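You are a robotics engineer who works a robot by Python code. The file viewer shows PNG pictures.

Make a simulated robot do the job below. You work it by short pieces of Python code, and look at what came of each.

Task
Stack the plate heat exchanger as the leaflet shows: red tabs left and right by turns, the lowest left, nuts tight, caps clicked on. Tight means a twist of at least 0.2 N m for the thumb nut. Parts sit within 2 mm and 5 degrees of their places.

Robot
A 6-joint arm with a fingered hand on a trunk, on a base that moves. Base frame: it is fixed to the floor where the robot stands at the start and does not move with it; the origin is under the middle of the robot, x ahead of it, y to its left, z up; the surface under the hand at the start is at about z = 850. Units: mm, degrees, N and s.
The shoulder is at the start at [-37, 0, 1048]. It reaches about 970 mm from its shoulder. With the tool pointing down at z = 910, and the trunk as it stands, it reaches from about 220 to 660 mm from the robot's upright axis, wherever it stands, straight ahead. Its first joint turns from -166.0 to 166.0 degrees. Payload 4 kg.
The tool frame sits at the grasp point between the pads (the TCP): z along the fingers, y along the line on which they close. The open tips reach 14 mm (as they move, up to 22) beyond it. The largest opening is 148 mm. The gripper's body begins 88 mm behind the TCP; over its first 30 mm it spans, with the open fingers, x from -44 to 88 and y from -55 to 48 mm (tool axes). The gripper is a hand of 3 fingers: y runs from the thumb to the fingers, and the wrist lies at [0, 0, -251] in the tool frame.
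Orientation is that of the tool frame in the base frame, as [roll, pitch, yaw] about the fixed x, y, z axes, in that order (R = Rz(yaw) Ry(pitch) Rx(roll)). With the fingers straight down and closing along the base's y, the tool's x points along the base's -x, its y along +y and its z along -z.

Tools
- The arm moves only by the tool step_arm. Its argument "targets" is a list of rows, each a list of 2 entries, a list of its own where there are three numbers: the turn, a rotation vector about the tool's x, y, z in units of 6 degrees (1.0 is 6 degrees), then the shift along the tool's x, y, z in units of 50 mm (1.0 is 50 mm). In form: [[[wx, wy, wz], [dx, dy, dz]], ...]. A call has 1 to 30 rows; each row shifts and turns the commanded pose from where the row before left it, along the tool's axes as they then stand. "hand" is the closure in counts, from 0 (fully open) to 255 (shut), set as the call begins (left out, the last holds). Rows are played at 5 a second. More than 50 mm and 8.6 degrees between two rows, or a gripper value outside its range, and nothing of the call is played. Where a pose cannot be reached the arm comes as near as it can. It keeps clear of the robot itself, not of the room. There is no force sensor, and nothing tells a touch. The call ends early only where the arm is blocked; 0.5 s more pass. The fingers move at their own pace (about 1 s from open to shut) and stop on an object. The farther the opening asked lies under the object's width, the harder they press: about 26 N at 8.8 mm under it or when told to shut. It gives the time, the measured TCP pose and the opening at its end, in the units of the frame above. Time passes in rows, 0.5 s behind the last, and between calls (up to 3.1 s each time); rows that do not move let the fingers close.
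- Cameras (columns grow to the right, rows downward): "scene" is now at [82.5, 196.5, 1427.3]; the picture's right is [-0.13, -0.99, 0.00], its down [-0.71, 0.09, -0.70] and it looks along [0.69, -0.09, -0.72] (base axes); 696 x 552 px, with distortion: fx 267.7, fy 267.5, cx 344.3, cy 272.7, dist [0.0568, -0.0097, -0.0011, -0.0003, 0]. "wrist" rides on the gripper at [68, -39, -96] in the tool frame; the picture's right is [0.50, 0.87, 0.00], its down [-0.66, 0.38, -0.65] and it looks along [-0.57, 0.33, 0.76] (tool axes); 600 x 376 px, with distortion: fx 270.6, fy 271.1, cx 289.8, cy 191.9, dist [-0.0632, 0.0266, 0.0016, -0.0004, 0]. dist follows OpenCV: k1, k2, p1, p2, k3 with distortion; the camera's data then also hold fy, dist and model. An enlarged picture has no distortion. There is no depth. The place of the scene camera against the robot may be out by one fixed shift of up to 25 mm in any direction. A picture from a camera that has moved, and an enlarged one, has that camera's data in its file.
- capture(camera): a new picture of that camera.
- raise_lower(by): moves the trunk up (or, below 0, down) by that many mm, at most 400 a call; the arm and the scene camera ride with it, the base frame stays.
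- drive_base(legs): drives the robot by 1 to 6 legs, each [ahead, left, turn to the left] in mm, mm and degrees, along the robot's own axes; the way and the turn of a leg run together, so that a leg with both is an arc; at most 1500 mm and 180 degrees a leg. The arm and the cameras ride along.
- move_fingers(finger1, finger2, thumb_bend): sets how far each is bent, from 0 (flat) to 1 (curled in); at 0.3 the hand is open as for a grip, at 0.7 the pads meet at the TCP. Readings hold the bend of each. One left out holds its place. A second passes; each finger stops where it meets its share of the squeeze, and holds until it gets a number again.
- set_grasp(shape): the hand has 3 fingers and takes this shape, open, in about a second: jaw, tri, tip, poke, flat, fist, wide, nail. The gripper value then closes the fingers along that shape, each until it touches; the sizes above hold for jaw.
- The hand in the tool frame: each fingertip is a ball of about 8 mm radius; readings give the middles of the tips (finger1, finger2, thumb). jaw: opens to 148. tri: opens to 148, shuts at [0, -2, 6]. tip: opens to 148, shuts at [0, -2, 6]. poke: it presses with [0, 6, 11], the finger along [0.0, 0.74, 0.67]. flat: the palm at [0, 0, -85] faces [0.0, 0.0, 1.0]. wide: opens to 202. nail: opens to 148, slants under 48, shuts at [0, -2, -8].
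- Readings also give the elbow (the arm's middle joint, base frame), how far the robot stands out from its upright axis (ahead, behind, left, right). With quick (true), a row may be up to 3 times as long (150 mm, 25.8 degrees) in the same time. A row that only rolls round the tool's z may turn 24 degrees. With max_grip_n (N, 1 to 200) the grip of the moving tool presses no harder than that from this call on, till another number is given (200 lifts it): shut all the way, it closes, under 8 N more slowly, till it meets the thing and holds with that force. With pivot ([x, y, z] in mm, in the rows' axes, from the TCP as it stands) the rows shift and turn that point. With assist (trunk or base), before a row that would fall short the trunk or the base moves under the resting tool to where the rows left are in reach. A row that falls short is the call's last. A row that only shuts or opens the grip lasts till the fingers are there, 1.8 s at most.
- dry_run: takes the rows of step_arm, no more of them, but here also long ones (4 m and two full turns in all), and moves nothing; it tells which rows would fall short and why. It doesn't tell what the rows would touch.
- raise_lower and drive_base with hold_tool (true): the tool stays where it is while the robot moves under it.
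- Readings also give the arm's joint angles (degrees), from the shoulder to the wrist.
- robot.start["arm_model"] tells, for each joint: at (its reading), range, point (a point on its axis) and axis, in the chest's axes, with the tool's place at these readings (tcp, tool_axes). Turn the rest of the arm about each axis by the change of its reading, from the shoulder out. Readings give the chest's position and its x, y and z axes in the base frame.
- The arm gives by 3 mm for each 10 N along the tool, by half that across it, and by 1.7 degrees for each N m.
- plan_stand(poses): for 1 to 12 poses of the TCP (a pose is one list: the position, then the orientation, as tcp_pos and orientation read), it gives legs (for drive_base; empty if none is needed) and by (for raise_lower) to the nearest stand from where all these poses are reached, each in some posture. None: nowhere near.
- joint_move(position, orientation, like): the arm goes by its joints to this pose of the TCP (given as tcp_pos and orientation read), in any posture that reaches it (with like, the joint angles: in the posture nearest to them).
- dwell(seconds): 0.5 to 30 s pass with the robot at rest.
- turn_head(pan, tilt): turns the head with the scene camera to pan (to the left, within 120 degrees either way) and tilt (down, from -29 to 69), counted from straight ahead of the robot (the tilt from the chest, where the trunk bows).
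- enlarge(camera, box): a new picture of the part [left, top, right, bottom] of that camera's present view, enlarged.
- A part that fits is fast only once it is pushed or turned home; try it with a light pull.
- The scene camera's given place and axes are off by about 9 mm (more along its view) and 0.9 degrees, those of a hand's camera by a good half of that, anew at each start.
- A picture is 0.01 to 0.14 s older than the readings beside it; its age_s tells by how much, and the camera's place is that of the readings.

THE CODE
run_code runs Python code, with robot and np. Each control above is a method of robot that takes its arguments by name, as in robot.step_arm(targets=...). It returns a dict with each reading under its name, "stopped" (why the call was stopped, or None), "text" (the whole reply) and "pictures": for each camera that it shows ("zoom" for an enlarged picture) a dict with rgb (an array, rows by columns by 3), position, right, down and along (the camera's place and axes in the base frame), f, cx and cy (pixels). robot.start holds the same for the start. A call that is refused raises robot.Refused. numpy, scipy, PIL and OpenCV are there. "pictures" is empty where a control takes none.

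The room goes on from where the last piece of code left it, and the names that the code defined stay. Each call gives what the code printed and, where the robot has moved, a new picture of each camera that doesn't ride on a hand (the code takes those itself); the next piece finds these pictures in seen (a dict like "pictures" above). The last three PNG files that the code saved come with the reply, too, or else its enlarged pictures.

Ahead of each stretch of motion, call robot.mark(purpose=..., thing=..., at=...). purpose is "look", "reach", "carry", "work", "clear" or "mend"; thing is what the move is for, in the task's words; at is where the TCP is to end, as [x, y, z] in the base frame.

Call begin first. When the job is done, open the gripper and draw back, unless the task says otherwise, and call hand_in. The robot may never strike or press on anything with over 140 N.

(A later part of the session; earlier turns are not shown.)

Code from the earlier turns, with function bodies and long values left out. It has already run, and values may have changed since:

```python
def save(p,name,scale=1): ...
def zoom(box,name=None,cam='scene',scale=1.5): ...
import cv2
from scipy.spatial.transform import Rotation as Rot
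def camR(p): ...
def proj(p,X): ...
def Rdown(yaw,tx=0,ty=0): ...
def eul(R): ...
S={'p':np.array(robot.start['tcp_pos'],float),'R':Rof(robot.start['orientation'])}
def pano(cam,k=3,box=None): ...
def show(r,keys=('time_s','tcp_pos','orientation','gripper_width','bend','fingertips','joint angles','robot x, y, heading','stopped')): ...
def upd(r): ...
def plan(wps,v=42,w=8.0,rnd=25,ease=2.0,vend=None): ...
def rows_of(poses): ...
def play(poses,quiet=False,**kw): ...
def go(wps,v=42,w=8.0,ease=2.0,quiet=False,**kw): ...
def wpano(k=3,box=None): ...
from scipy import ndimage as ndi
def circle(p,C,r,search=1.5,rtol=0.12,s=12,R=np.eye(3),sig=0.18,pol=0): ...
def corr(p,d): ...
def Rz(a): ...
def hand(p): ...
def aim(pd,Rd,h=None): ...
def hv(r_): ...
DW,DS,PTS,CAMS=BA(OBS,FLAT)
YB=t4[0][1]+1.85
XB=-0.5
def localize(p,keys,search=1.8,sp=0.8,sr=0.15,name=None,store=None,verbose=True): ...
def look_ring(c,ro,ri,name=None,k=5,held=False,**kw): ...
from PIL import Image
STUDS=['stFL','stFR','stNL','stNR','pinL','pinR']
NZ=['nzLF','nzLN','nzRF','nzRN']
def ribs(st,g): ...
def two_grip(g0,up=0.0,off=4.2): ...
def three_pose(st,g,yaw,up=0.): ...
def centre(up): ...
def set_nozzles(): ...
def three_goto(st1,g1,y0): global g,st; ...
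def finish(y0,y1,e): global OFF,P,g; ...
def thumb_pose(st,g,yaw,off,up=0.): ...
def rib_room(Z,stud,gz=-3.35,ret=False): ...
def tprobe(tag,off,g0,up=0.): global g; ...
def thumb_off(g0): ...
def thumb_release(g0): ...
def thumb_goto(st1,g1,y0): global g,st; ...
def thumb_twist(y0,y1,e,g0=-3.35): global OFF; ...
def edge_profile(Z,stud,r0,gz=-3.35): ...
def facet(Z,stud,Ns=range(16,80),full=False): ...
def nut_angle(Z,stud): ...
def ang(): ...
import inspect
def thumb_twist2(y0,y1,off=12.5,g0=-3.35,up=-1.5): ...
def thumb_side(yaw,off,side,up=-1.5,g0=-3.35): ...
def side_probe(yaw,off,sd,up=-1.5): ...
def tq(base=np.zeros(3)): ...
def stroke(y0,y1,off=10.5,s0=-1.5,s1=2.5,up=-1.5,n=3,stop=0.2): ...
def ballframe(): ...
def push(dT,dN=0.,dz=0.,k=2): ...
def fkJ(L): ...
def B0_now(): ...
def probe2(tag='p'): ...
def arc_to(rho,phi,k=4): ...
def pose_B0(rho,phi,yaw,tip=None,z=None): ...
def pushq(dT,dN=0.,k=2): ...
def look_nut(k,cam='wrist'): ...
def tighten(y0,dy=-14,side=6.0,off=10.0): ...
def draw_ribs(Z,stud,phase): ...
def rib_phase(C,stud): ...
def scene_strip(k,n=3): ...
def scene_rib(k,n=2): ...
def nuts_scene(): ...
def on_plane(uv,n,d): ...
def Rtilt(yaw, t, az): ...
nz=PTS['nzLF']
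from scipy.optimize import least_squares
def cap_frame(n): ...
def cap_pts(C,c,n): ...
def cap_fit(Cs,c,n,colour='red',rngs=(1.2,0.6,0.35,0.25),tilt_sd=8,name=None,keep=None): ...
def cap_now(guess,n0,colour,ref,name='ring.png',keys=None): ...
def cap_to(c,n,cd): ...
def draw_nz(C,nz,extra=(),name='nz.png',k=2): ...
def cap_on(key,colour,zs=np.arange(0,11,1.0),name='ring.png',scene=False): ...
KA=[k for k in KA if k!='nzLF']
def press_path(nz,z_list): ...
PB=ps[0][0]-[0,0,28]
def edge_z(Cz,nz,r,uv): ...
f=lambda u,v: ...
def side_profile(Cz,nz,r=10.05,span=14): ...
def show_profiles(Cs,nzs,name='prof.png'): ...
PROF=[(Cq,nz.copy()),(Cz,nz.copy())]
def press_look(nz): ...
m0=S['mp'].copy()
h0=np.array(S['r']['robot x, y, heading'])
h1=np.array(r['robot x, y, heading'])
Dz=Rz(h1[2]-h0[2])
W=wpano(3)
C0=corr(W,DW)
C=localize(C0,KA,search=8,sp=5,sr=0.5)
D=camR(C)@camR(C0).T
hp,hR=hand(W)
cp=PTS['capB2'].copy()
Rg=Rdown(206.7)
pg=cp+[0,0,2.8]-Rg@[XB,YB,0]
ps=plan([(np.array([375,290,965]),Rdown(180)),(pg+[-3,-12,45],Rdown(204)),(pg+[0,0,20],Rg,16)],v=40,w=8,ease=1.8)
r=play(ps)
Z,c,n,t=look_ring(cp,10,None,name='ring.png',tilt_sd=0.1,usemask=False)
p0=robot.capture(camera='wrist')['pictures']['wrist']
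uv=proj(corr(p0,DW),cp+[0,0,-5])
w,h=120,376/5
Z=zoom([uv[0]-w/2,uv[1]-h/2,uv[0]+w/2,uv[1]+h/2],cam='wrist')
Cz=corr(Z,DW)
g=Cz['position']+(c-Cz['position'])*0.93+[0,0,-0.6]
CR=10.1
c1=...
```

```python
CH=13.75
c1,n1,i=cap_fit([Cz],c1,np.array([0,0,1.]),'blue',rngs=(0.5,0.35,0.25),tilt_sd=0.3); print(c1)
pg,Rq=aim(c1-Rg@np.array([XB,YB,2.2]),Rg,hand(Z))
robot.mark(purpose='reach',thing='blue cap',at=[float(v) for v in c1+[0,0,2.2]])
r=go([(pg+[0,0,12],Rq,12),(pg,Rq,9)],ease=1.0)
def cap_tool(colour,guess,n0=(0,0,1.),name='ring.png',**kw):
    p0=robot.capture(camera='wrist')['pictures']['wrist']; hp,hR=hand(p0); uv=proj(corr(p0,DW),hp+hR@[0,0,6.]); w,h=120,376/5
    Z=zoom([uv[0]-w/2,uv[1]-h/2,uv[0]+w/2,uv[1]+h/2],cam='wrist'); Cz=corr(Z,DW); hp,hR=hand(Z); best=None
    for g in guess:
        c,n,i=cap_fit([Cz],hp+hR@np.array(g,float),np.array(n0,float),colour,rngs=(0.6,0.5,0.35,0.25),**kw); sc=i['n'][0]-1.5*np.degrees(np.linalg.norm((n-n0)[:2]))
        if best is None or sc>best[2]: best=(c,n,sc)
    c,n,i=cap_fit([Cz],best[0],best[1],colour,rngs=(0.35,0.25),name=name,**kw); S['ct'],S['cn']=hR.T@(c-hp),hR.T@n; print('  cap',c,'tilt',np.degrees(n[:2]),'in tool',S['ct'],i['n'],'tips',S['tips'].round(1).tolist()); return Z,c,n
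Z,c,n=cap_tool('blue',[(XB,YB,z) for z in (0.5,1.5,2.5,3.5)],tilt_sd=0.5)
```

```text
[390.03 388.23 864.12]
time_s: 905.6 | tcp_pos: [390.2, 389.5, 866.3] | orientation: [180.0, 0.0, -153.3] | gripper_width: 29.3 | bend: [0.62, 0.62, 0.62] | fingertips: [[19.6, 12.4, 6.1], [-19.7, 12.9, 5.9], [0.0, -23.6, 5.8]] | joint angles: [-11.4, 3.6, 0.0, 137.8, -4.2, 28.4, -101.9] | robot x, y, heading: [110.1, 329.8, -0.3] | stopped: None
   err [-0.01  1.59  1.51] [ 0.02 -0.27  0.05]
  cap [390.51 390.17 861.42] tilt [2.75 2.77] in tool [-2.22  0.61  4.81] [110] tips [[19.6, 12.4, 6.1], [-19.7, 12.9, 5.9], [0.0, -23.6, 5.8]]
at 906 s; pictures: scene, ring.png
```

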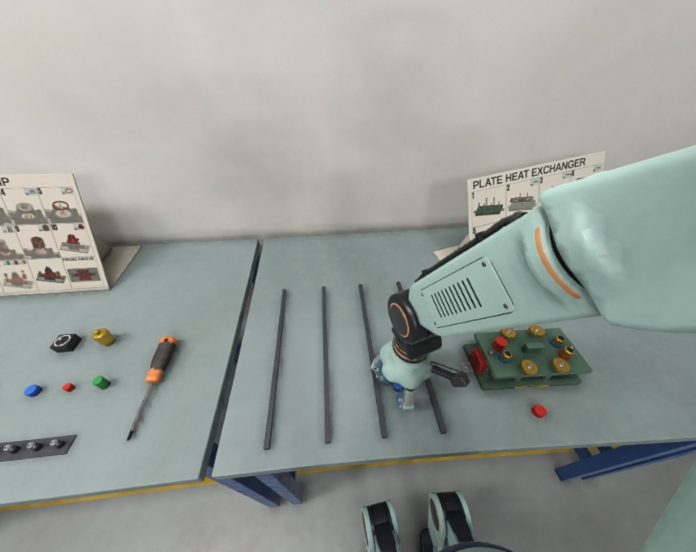

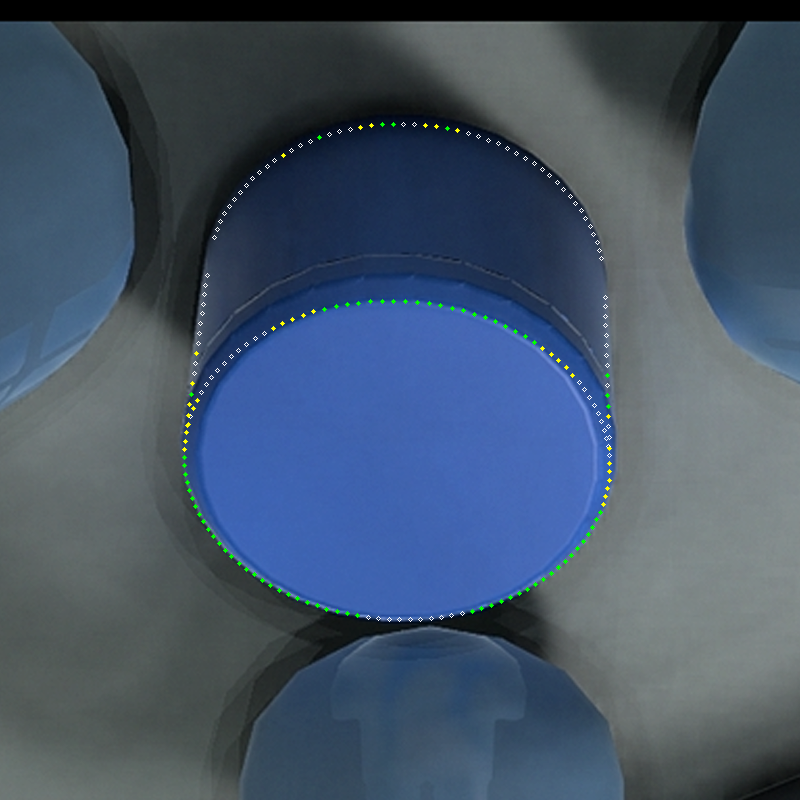

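```python
AR,AH=9.3,0.7
def cap_pts(C,c,n):
    e1,e2,n=cap_frame(n); v=C['position']-c; a0=np.arctan2(v@e2,v@e1); out=[]
    def circ(r,h,ang,kind):
        d=np.cos(ang)[:,None]*e1+np.sin(ang)[:,None]*e2; tng=-np.sin(ang)[:,None]*e1+np.cos(ang)[:,None]*e2
        out.append((c+r*d+h*n,tng,d,np.full(len(ang),kind)))
    circ(CR,0,a0+np.radians(np.r_[np.arange(-72,73,3.),np.arange(84,277,3.)]),0); circ(CR,-CH,a0+np.radians(np.arange(-75,76,3.)),1); circ(AR,AH,a0+np.radians(np.arange(-66,67,3.)),3); circ(CR,-1.8,a0+np.radians(np.arange(-48,49,3.)),4)
    rho=np.hypot(v@e1,v@e2); ds=np.arccos(CR/rho)
    for s in(-1,1):
        d=np.cos(a0+s*ds)*e1+np.sin(a0+s*ds)*e2; h=np.linspace(-12.5,-1,16); out.append((c+CR*d+h[:,None]*n,np.tile(n,(16,1)),np.tile(d,(16,1)),np.full(16,2)))
    return [np.concatenate(x) for x in zip(*out)]
def cap_fit(Cs,c,n,colour='red',rngs=(0.5,0.35,0.25),tilt_sd=8,name=None):
    c=np.array(c,float); n=np.array(n,float); n/=np.linalg.norm(n); n0=n.copy(); c0=c.copy()
    for rg in rngs:
        obs=[]
        for C in Cs:
            X,T,D,K=cap_pts(C,c,n); uv=proj(C,X); t=proj(C,X+0.1*T)-uv; t/=np.linalg.norm(t,axis=1)[:,None]+1e-9; nn=np.c_[-t[:,1],t[:,0]]
            o=proj(C,X+0.1*D)-uv; nn*=np.sign((nn*o).sum(1))[:,None]; sc=C['f']/np.linalg.norm(C['position']-c); m=max(rg*sc,1.5); ex=max(0.45*sc,3.0)
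            s=np.arange(-m-ex,m+ex+.01,0.25); f=0
            for sh in(-0.2,0,0.2): P=(uv[:,None]+sh*sc*t[:,None]+nn[:,None]*s[None,:,None]).astype(np.float32); f=f+cv2.remap(C['rgb'],P[...,0],P[...,1],cv2.INTER_CUBIC).astype(float)/3
            f=f+3; R_c,G_c,B_c=f[...,0],f[...,1],f[...,2]
            iscap=((R_c>1.5*G_c)&(R_c>1.5*B_c)) if colour=='red' else ((B_c>1.45*G_c)&(B_c>1.75*R_c))
            fing=(~iscap)&(B_c>1.28*R_c)&(B_c>1.08*G_c)
            inner=iscap[:,:3].all(1); outer=iscap[:,-3:].all(1); fo=fing[:,-3:].any(1)|((G_c[:,-1]>130)&(B_c[:,-1]>120)&(G_c[:,-1]>1.1*R_c[:,-1])&~outer)
            ci_,co_=np.median(f[:,:3],1),np.median(f[:,-3:],1); lum=np.log(f.sum(-1)); dv=ci_-co_; mix=((f-co_[:,None])*dv[:,None]).sum(-1)/((dv**2).sum(-1)[:,None]+50); sg=max(3,0.05*sc/0.25)
            g=np.where(outer[:,None],np.abs(ndi.gaussian_filter1d(lum,sg,axis=1,order=1)),-ndi.gaussian_filter1d(np.clip(mix,0,1),sg,axis=1,order=1))
            rid=np.abs(ndi.gaussian_filter1d(lum,sg,axis=1,order=2))*sg*2; g=np.where((K==4)[:,None],rid,g)
            w=np.abs(s)<=m; k=np.argmax(np.where(w,g,-9),1); j=np.arange(len(k)); y0,y1,y2=g[j,k-1],g[j,k],g[j,k+1]; off=s[k]+0.125*(y0-y2)/(y0-2*y1+y2-1e-9)
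            ok=inner&~fo&(y1>=y0)&(y1>=y2)&(y1>0.004)&np.where(K>=3,outer,(K==0)|~outer)
            if sc<4: ok&=~outer
            obs.append((C,uv+nn*off[:,None],nn,ok,sc,K))
        def res(x):
            c1=c+x[:3]; n1=n+np.r_[x[3:]*np.pi/180,0]; r=[]
            for C,q,nn,ok,sc,K in obs: r.append((((proj(C,cap_pts(C,c1,n1)[0])-q)*nn).sum(1)/sc/max(0.04,0.3/sc))[ok])
            return np.concatenate(r+[np.degrees((n1/np.linalg.norm(n1)-n0)[:2])/tilt_sd,(c1-c0)/5])
        s_=least_squares(res,np.zeros(5),loss='cauchy',f_scale=1.5); c=c+s_.x[:3]; n=n+np.r_[s_.x[3:]*np.pi/180,0]; n/=np.linalg.norm(n)
    ims=[]; cnt=[]; by={}
    for C,q,nn,ok,sc,K in obs:
        uv=proj(C,cap_pts(C,c,n)[0]); e=((q-uv)*nn).sum(1)/sc; good=ok&(np.abs(e)<max(0.09,0.6/sc)); cnt.append(int(good.sum())); by={int(k):(int(ok[K==k].sum()),round(float(np.median(e[ok&(K==k)])),2)) for k in np.unique(K[ok])} if not by else by
        if name:
            m=proj(C,c-5*n); k=400/int(19*sc); M=np.array([[k,0,400-k*m[0]],[0,k,400-k*m[1]]]); im=np.clip(cv2.warpAffine(C['rgb'],M,(800,800),flags=cv2.INTER_CUBIC)*1.4,0,255).astype(np.uint8)
            for u,o,gd in zip(uv,ok,good): cv2.circle(im,tuple(np.round(M[:,:2]@u+M[:,2]).astype(int)),2 if o else 1,((0,255,0) if gd else (255,255,0)) if o else (255,255,255),-1)
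            ims.append(im)
    if name: Image.fromarray(np.hstack(ims)).save(name)
    return c,n,dict(n=cnt,by=by)
Cz2=corr(Z,DW)
for Cc,g in((Cz,c1),(Cz2,c1+[-0.5,0.5,0])):
    for dz in(-0.7,0,0.7):
        a=cap_fit([Cc],g+[0,0,dz],np.array([0,0,1.]),'blue',rngs=(0.5,0.4,0.3,0.25),name='cal.png'); print(a[0],np.degrees(a[1][:2]),a[2])
r=play([(pg,Rq)]*2,hand=255,max_grip_n=15)
Z,c,n=cap_tool('blue',[(XB,YB,z) for z in (-3,-2,-1,0,1,2)])
```

```text
[390.2  388.51 863.84] [0.03 0.19] {'n': [214], 'by': {0: (91, 0.01), 1: (48, -0.0), 2: (18, 0.04), 3: (45, 0.0), 4: (33, -0.04)}}
[390.2  388.51 863.83] [0.04 0.18] {'n': [213], 'by': {0: (91, 0.01), 1: (48, -0.0), 2: (17, 0.05), 3: (45, 0.0), 4: (33, -0.04)}}
[390.2  388.51 863.83] [0.05 0.18] {'n': [213], 'by': {0: (91, 0.01), 1: (49, -0.0), 2: (17, 0.05), 3: (45, 0.0), 4: (33, -0.04)}}
[389.33 388.71 862.93] [ 0.03 -0.03] {'n': [188], 'by': {0: (87, 0.0), 1: (37, 0.01), 2: (10, -0.11), 3: (45, 0.01), 4: (25, -0.06)}}
[389.93 389.58 862.4 ] [2.58 3.71] {'n': [112], 'by': {0: (86, -0.03), 1: (34, -0.01), 2: (13, 0.03), 3: (3, 0.21), 4: (21, 0.03)}}
[389.83 389.44 862.61] [2.59 4.04] {'n': [108], 'by': {0: (87, -0.02), 1: (35, 0.01), 2: (13, -0.0), 3: (4, 0.2), 4: (21, 0.03)}}
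time_s: 906.9 | tcp_pos: [390.2, 389.5, 866.6] | orientation: [180.0, 0.1, -153.3] | gripper_width: 15.8 | bend: [0.67, 0.67, 0.65] | fingertips: [[13.5, 8.0, 4.7], [-12.9, 6.8, 4.8], [0.0, -14.6, 5.2]] | joint angles: [-11.4, 3.6, 0.0, 137.8, -4.2, 28.4, -101.8] | robot x, y, heading: [110.1, 329.8, -0.3] | stopped: None
   err [-0.01  1.59  1.81] [ 0.02 -0.37  0.05]
  cap [389.53 389.43 865.76] tilt [ 0.54 -0.01] in tool [-0.99  0.52  0.81] [91] tips [[13.5, 8.0, 4.7], [-12.9, 6.8, 4.8], [0.0, -14.6, 5.2]]
at 907 s; pictures: scene, cal.png, ring.png
```

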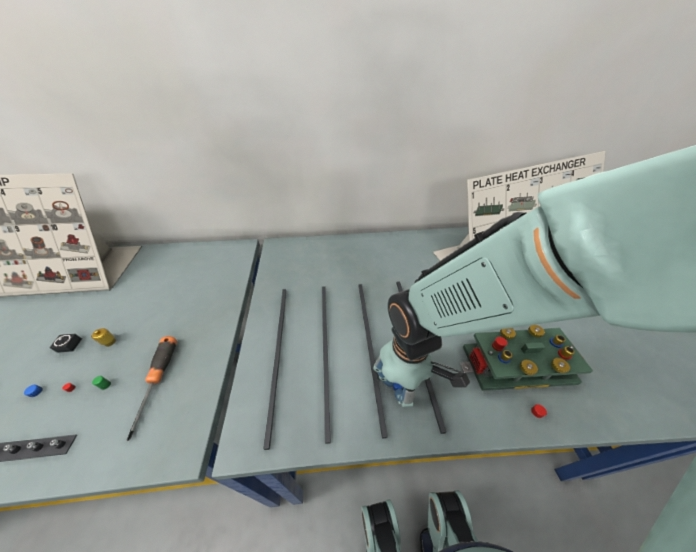

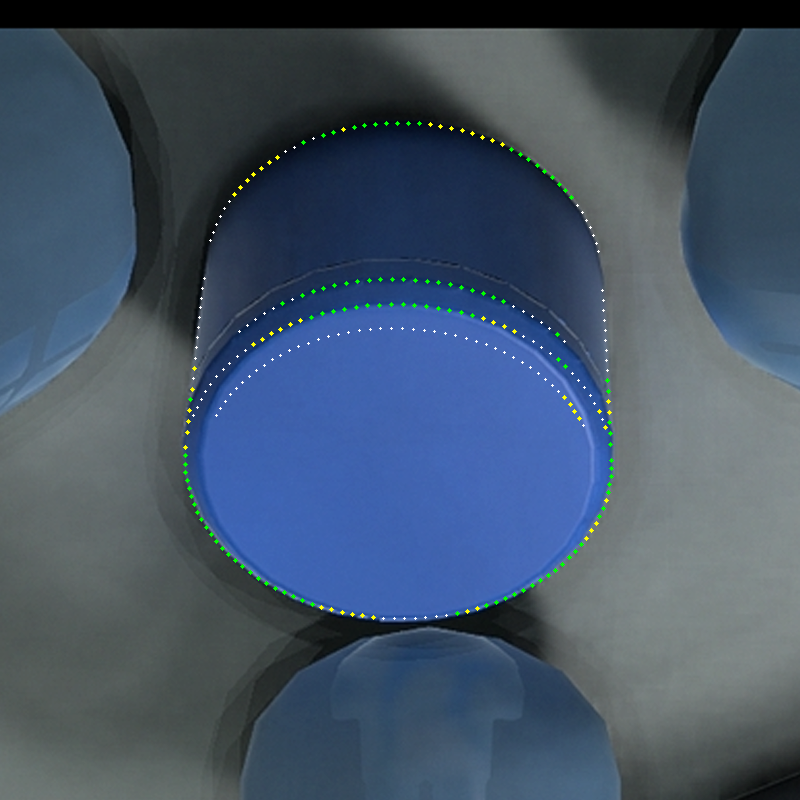

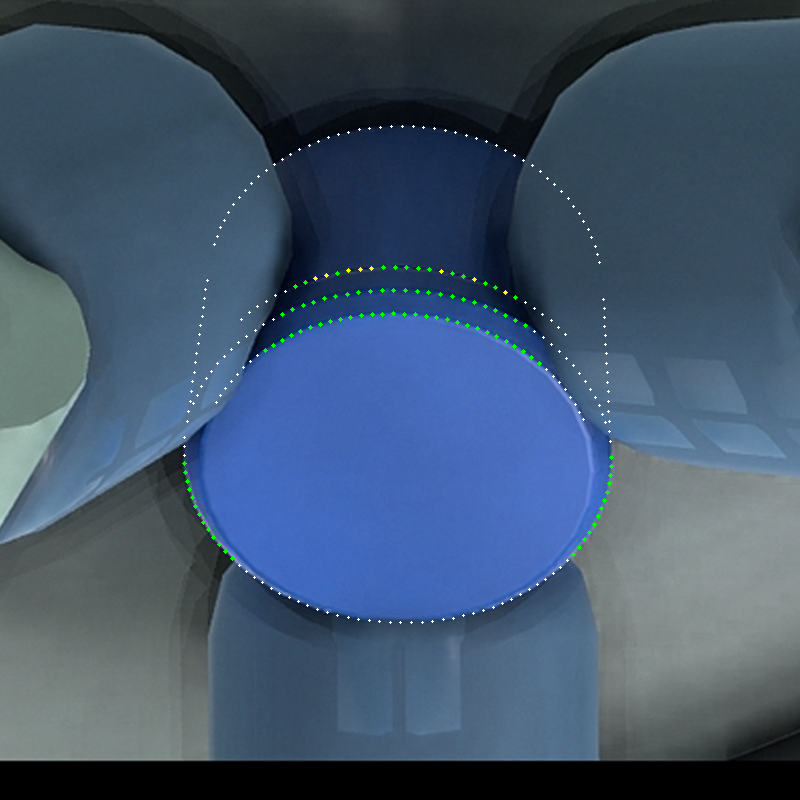

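```python
def nozzles_scene(keys):
    cs=corr(robot.capture(camera='scene')['pictures']['scene'],DS); u=proj(cs,np.array([407,117,920.]))
    Sp=pano('scene',6,[int(u[0]-75),int(u[1]-50),int(u[0]+75),int(u[1]+50)]); CS=localize(corr(Sp,DS),STUDS,search=5,sp=3,sr=0.2); S['CS']=CS
    for k in keys:
        uv,Y,rr,v1,s1=circle(CS,PTS[k],5.85,search=2,rtol=0.0); uv,Y,rr,v1,s1=circle(CS,Y,5.85,search=0.5,rtol=0.0); print(k,(Y-PTS[k]).round(2),s1)
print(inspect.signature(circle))
nozzles_scene(['nzLN','nzRF','nzRN'])
nz=PTS['nzLN']; HC=np.array([0.,0,0])
ph=nz+[0,0,CH+5]-S['R']@S['ct']-HC
robot.mark(purpose='carry',thing='blue cap',at=[float(v) for v in nz+[0,0,11]])
a=S['p'].copy()
ps=plan([(a+[0,0,16],S['R'],11),(a+[1,-25,62],S['R'],32),(np.array([396,245,972]),S['R']),(ph+[0,4,16],S['R']),(ph,S['R'],11)],v=42,w=8,ease=1.8)
print(robot.dry_run(targets=rows_of(ps))['text'].split('\n')[0],len(ps))
r=play(ps)
c,n=cap_now(None,None,'blue',nz); save(S['W'],'w_now.png',0.6)
```

```text
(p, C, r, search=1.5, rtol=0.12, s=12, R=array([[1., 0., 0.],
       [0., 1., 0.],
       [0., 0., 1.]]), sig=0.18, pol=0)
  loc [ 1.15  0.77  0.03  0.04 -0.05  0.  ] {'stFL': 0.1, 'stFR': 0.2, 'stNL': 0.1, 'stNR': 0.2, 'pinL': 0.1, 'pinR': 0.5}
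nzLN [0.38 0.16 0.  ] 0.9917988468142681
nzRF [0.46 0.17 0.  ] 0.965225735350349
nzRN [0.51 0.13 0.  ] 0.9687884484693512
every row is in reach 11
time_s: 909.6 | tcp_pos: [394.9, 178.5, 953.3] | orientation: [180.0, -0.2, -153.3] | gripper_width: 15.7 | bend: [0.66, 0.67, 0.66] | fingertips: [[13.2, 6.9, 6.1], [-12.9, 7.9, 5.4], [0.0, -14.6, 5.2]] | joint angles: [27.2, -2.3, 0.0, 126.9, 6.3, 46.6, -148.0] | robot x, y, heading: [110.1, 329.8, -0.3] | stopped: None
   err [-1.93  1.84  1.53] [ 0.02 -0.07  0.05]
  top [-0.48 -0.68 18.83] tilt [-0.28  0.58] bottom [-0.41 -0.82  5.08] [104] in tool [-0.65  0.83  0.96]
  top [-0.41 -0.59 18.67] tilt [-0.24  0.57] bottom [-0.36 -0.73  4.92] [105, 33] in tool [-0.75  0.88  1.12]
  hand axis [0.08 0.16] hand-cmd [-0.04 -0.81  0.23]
at 910 s; pictures: scene, ring.png, w_now.png
```

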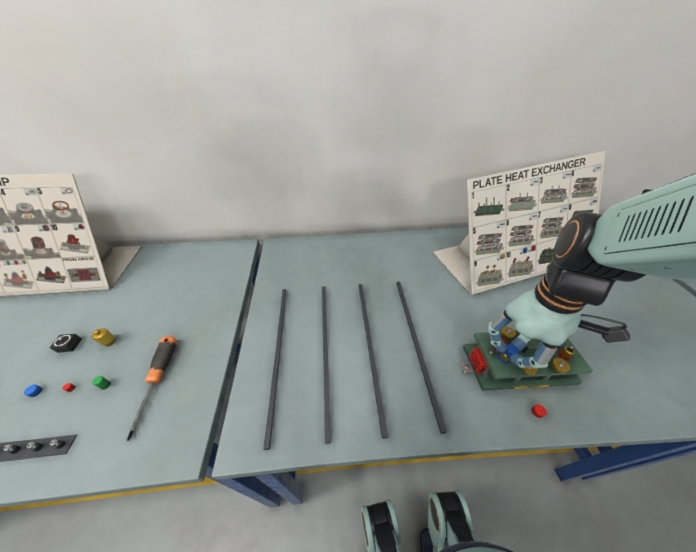

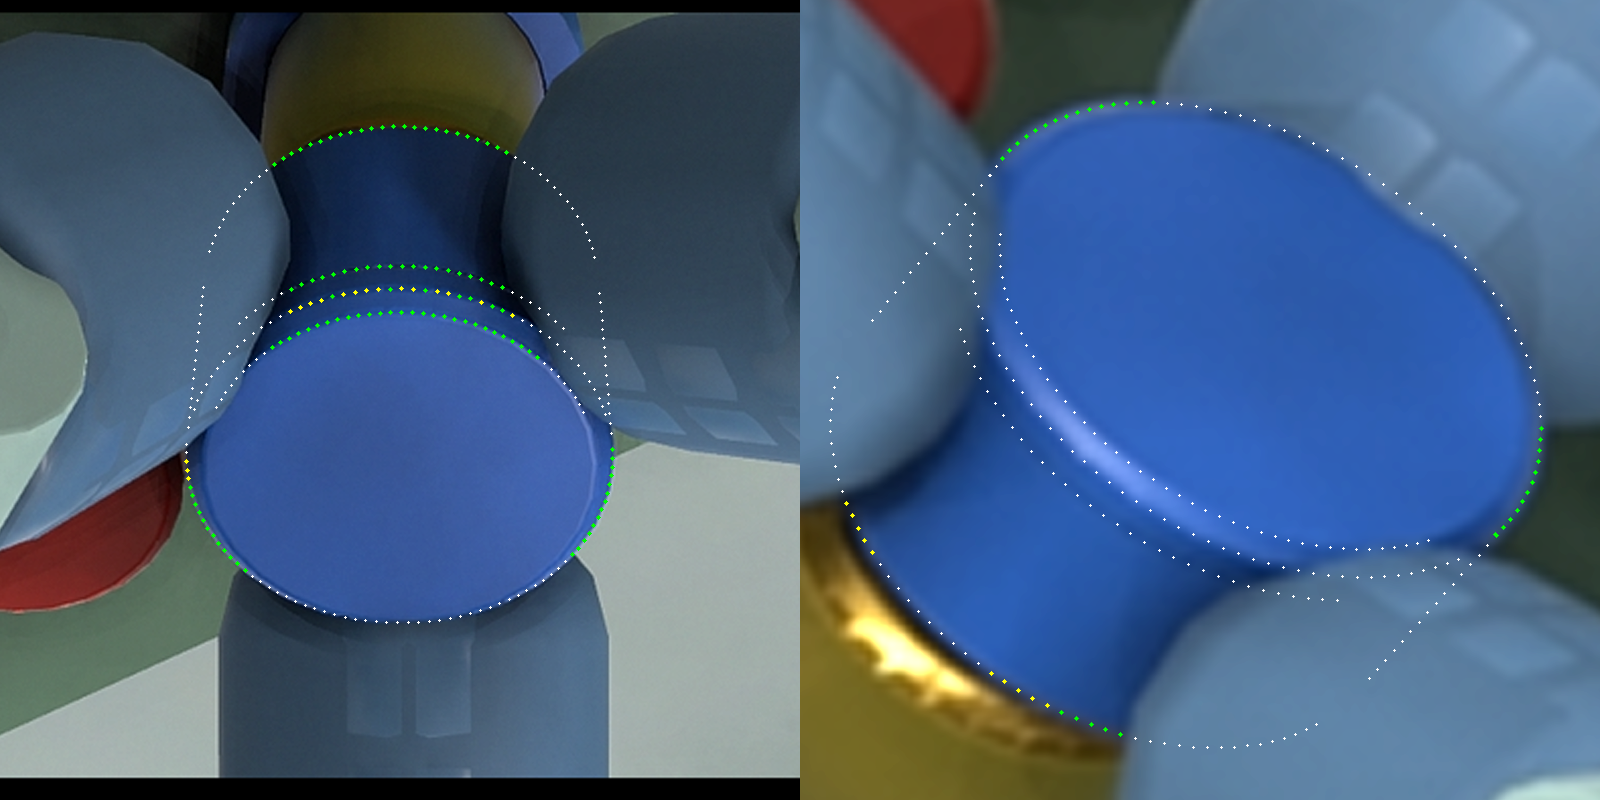

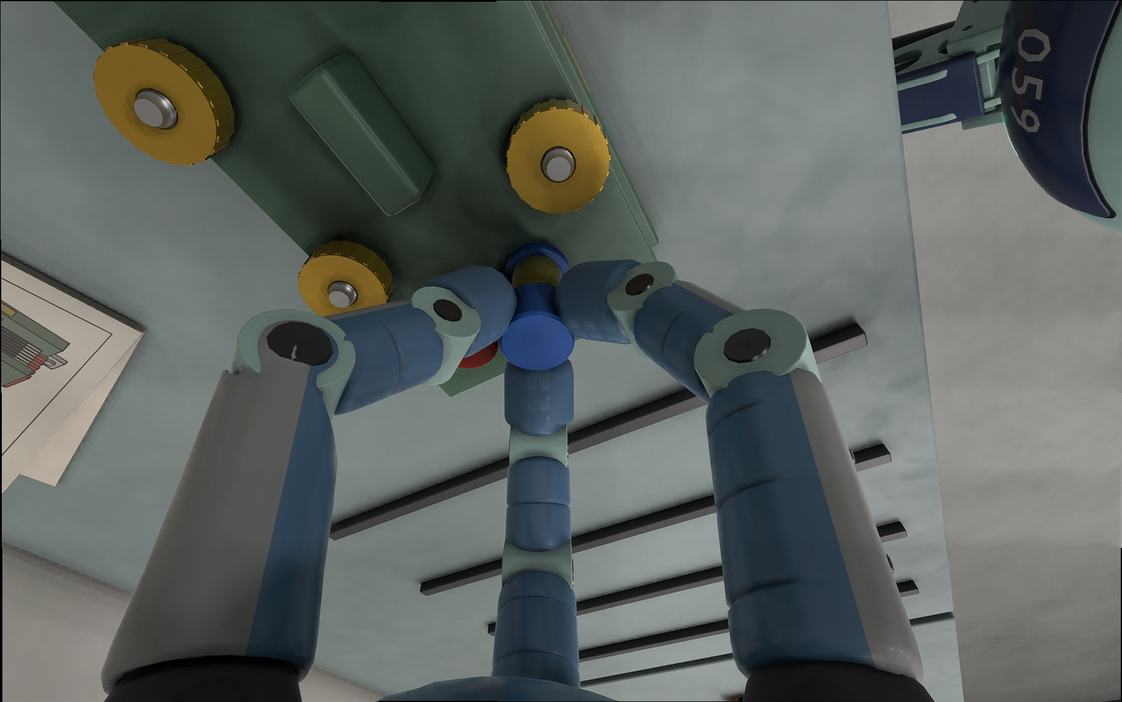

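```python
for k in NZ: PTS[k]=PTS[k]+[0.42,0.15,0]
nz=PTS['nzLN']
p1,R1=cap_to(c,n,nz+[0,0,CH+2.5])
robot.mark(purpose='carry',thing='blue cap',at=[float(v) for v in nz+[0,0,11]])
play([(p1,R1),(p1-[0,0,2],R1),(p1-[0,0,4],R1),(p1-[0,0,6],R1)])
c,n=cap_now(None,None,'blue',nz)
```

```text
time_s: 910.7 | tcp_pos: [396.5, 179.1, 944.6] | orientation: [179.5, 0.1, -153.4] | gripper_width: 15.8 | bend: [0.67, 0.67, 0.66] | fingertips: [[13.2, 6.9, 6.1], [-13.0, 6.8, 4.5], [0.0, -14.6, 5.2]] | joint angles: [27.2, -1.4, 0.0, 127.3, 7.0, 45.5, -148.6] | robot x, y, heading: [110.1, 329.7, -0.3] | stopped: None
   err [-1.17  1.7   1.27] [ 0.14 -0.33  0.15]
  top [ 0.04  0.42 12.03] tilt [0.09 0.42] bottom [ 0.02  0.32 -1.72] [104] in tool [-0.77  0.74  0.81]
  top [ 0.16  0.61 11.7 ] tilt [0.14 0.47] bottom [ 0.13  0.5  -2.05] [103, 48] in tool [-0.96  0.85  1.14]
  hand axis [ 0.08 -0.36] hand-cmd [-0.09 -0.26  1.7 ]
at 911 s; pictures: scene, ring.png
```

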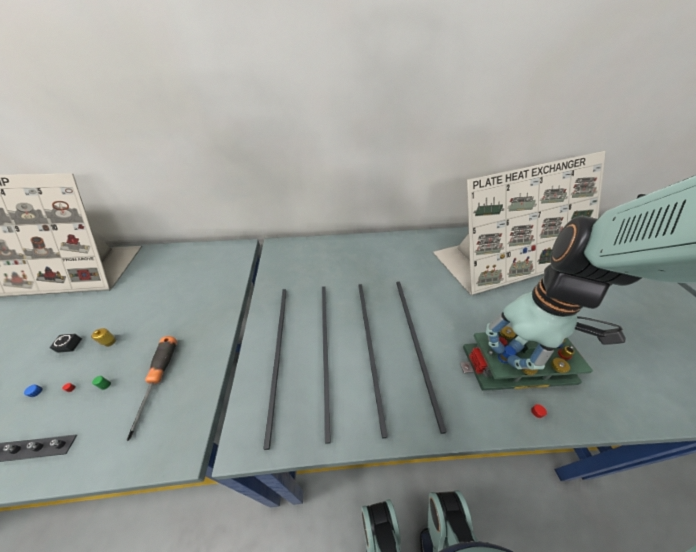

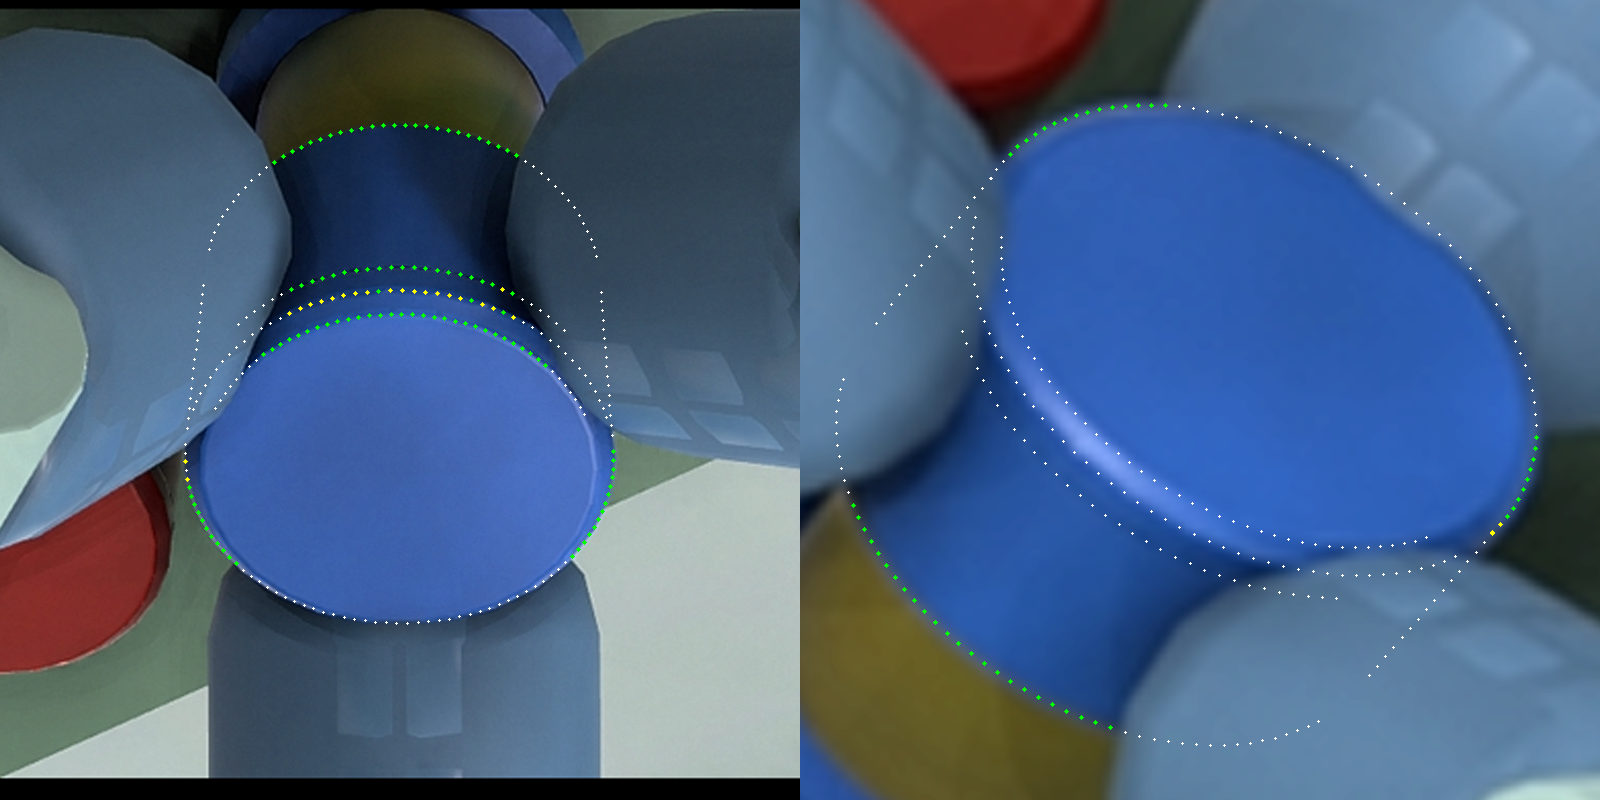

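```python
robot.mark(purpose='carry',thing='blue cap',at=[float(v) for v in nz+[0,0,8]])
p0=S['p'].copy(); play([(p0+[0,-0.3,-2],S['R']),(p0+[0,-0.3,-4],S['R'])])
c,n=cap_now(None,None,'blue',nz)
PB=S['p']+(nz-(S['hp']+S['hR']@[XB,YB,0])); PB[2]=nz[2]-0.3; Rv=Rot.align_vectors([[0,0,1.]],[-S['hR'][:,2]])[0].as_matrix()@S['R']
if c[2]-nz[2]<11.2:
    robot.mark(purpose='work',thing='blue cap',at=[float(v) for v in nz+[0,0,17]])
    play([(S['p']+[0,0,0.5],S['R'])],quiet=True,hand=hv(22),max_grip_n=200)
    play([(PB+[0,0,z],Rv) for z in (13,20,24)],quiet=True)
    KA=[k for k in KA if k!='nzLN']; z=cap_on('nzLN','blue',name='on.png')
```

```text
time_s: 911.6 | tcp_pos: [396.5, 178.1, 941.9] | orientation: [179.6, 0.1, -153.4] | gripper_width: 15.6 | bend: [0.69, 0.69, 0.66] | fingertips: [[11.0, 5.9, 4.0], [-10.0, 4.8, 3.7], [0.4, -12.2, 4.3]] | joint angles: [27.2, -1.1, 0.0, 127.3, 7.1, 45.0, -148.7] | robot x, y, heading: [110.1, 329.7, -0.3] | stopped: None
   err [-1.17  1.    2.57] [ 0.24 -0.33  0.15]
  top [ 0.44 -0.17 11.33] tilt [-4.38 -5.55] bottom [ 1.49  1.16 -2.31] [32] in tool [ 0.22  0.26 -1.89]
  top [ 0.39 -0.03 10.92] tilt [-2.77 -4.46] bottom [ 1.06  1.04 -2.77] [40, 7] in tool [ 0.19  0.4  -1.48]
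  hand axis [ 0.05 -0.42] hand-cmd [0.97 0.33 2.31]
  cap [ 0.05 -0.27  3.37] tilt [0.04 0.55] [164] height if centred 3.09 hand [ 0.23 -1.27 23.14] hand-cmd [ 1.2  -0.94 -0.56]
at 913 s; pictures: scene, ring.png, on.png
```

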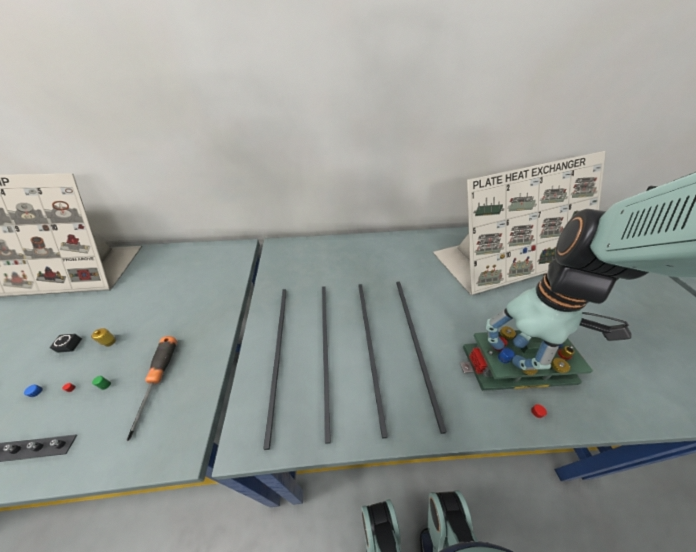

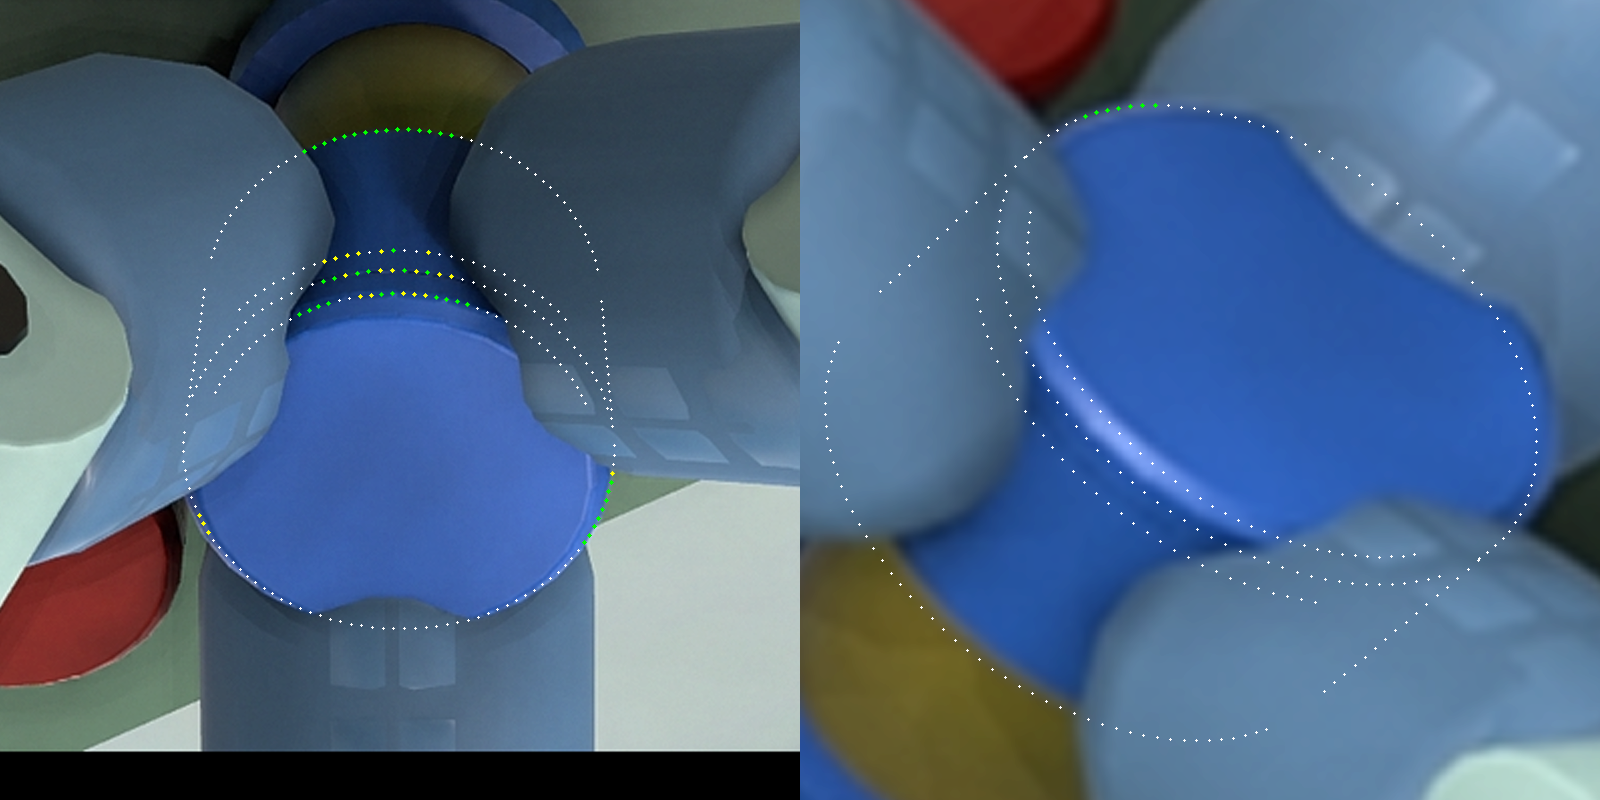

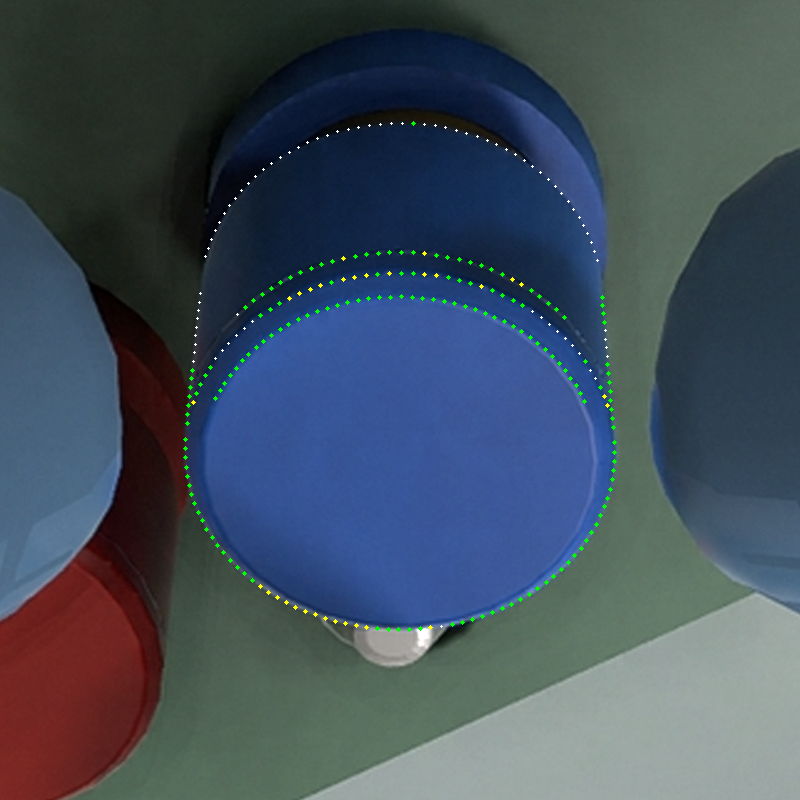

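```python
def press_and_pull(key,colour):
    global PB
    nz=PTS[key]; PB=S['p']+(nz-(S['hp']+S['hR']@[XB,YB,0])); R=S['R']
    robot.mark(purpose='work',thing=colour+' cap',at=[float(v) for v in nz+[0,0,17]])
    play([(PB+[0,0,z],R) for z in (23,22.5)],hand=255,quiet=True)
    play([(PB+[0,0,z],R) for z in (20,16.5,13,9.5,6.5,6)],quiet=True); press_look(nz)
    robot.mark(purpose='work',thing=colour+' cap',at=[float(v) for v in nz+[0,0,1.5]])
    play([(PB+[0,0,z],R) for z in (13,19.5)],quiet=True)
    play([(PB+[0,0,z],R) for z in (20.5,20.5)],quiet=True,hand=hv(21.5))
    play([(PB+[0,0,z],R) for z in (14,6,1,0)],quiet=True); press_look(nz)
    play([(PB+[0,0,0],R)],quiet=True,hand=hv(14)); print(S['tips'].round(1).tolist())
    play([(PB+[0,0,z],R) for z in (2,4.5)],quiet=True); press_look(nz)
    robot.mark(purpose='clear',thing=colour+' cap',at=[float(v) for v in nz+[0,0,32]])
    play([(PB+[0,0,z],R) for z in (6,12,22,32)],quiet=True,hand=hv(23))
    z=cap_on(key,colour,zs=[1,2,3,4],name='on.png'); show_profiles(*zip(*PROF[-3:])); return z
z=press_and_pull('nzLN','blue')
```

```text
hand [ 0.69  2.09 17.2 ] hand-cmd [ 1.89  1.15 10.64] tips [[6.5, 3.3, 4.8], [-4.3, 3.1, 5.3], [0.6, -5.7, 5.4]]
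hand [-0.14  1.82  2.14] hand-cmd [1.06 0.88 1.58] tips [[19.1, 10.9, 7.1], [-19.3, 11.4, 6.0], [-0.8, -21.5, 5.9]]
[[5.8, 3.0, -1.3], [-4.1, 2.0, -1.5], [0.0, -4.9, -0.7]]
hand [-0.38  0.02 11.67] hand-cmd [ 0.82 -0.92  6.61] tips [[6.6, 4.4, 1.3], [-6.1, 3.7, 1.5], [-0.2, -7.8, 2.4]]
  cap [-0.06 -0.24  2.29] tilt [0.29 0.44] [165] height if centred 1.93 hand [-1.59 -0.63 32.97] hand-cmd [-0.39 -1.57  0.41]
at 922 s; pictures: scene, on.png, prof.png
```

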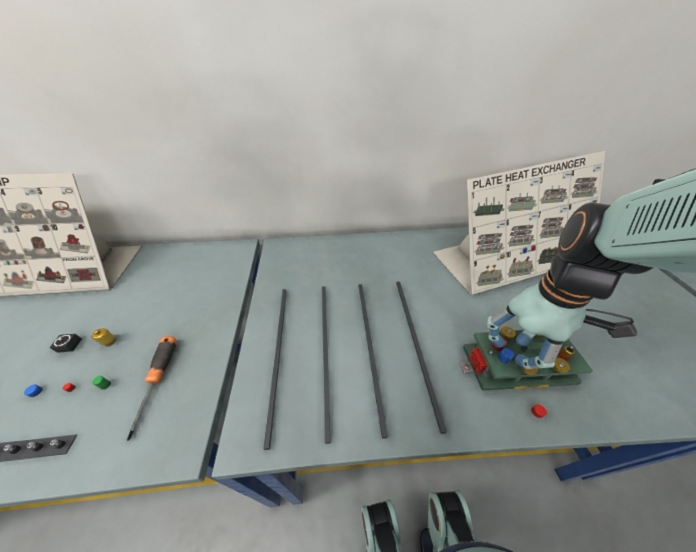

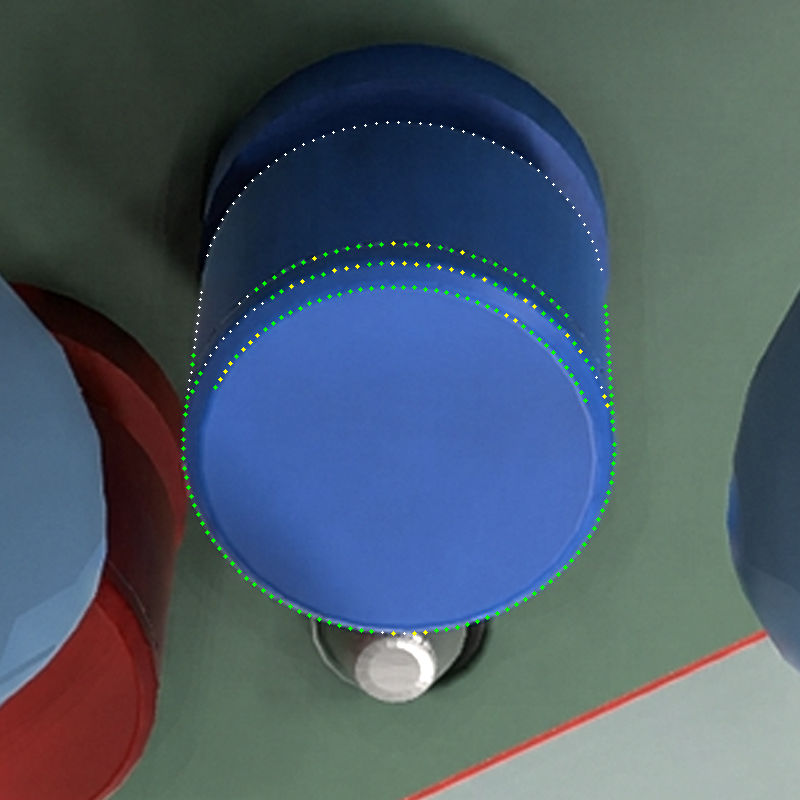

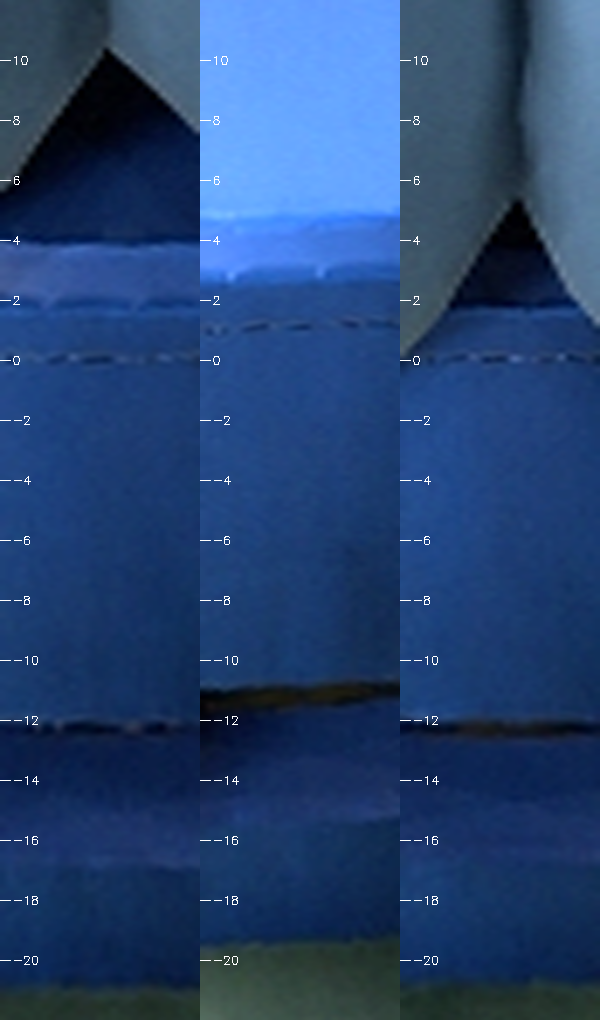

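```python
cp=PTS['capR1'].copy(); Rg=Rdown(206.7); pg=cp+[0,0,2.8]-Rg@[XB,YB,0]-np.array([0,-1,0.8])
robot.mark(purpose='reach',thing='red cap',at=[float(v) for v in cp+[0,0,3]])
a=S['p'].copy()
ps=plan([(a+[-35,-16,4],Rg),(np.r_[pg[:2]+[-2,2],955],Rg),(pg+[-3,0,50],Rg),(pg+[-1.5,0,20],Rg,16)],v=34,w=8,ease=1.6)
print(robot.dry_run(targets=rows_of(ps+[(pg,Rg)]))['text'].split('\n')[0],len(ps))
r=play(ps,hand=hv(22.5))
def cap_table(cp,colour,name='ring.png'):
    p0=robot.capture(camera='wrist')['pictures']['wrist']; uv=proj(corr(p0,DW),cp+[0,0,-5]); w,h=130,376*130/600
    Z=zoom([uv[0]-w/2,uv[1]-h/2,uv[0]+w/2,uv[1]+h/2],cam='wrist'); Cz=corr(Z,DW); best=None
    for dx in(0,-1.2,1.2,-2.4,2.4,-3.6,3.6):
        for dy in(0,-1.2,1.2,-2.4,2.4,-3.6,3.6):
            a=cap_fit([Cz],np.r_[cp[:2]+[dx,dy],863.8],np.array([0,0,1.]),colour,rngs=(0.6,0.4),tilt_sd=0.2)
            if best is None or a[2]['n'][0]>best[2]['n'][0]: best=a
            if best[2]['n'][0]>175: break
        if best[2]['n'][0]>175: break
    c,n,i=cap_fit([Cz],best[0],np.array([0,0,1.]),colour,rngs=(0.35,0.25),name=name); hp,hR=hand(Z); print('  cap',c,np.degrees(n[:2]),i['n'],'in tool',hR.T@(c-hp)); return Z,c
Z,c1=cap_table(cp,'red'); nuts_scene(); nozzles_scene(['nzRF','nzRN']); save(S['CS'],'sc.png',1.2)
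```

```text
every row is in reach 8
time_s: 924.3 | tcp_pos: [312.3, 137.7, 886.8] | orientation: [-179.9, 0.0, -153.3] | gripper_width: 28.6 | bend: [0.62, 0.62, 0.63] | fingertips: [[19.4, 11.7, 6.1], [-19.3, 12.3, 5.3], [0.4, -22.0, 6.0]] | joint angles: [41.0, 0.9, 0.0, 139.9, 13.0, 31.9, -168.5] | robot x, y, heading: [110.1, 329.7, -0.3] | stopped: None
   err [0.61 2.31 1.63] [ 0.1 -0.  -0. ]
  cap [312.21 136.82 862.34] [0.22 0.68] [241] in tool [-0.37 -0.37 22.56]
  stFL back by -0.2 (amp 0.113 clear 1.00 inl 110)
  stFR back by -0.5 (amp 0.100 clear 1.00 inl 106)
  stNL back by 0.6 (amp 0.092 clear 0.99 inl 92)
  stNR back by -4.6 (amp 0.000 clear 0.00 inl 11)
  loc [ 1.16  0.59  0.78  0.02 -0.02 -0.  ] {'stFL': 0.2, 'stFR': 0.1, 'stNL': 0.3, 'stNR': 19.9, 'pinL': 0.4, 'pinR': 0.2}
nzRF [ 0.23 -0.08  0.  ] 0.9728743544900443
nzRN [ 0.29 -0.1   0.  ] 0.9600698953918785
at 924 s; pictures: scene, ring.png, sc.png
```

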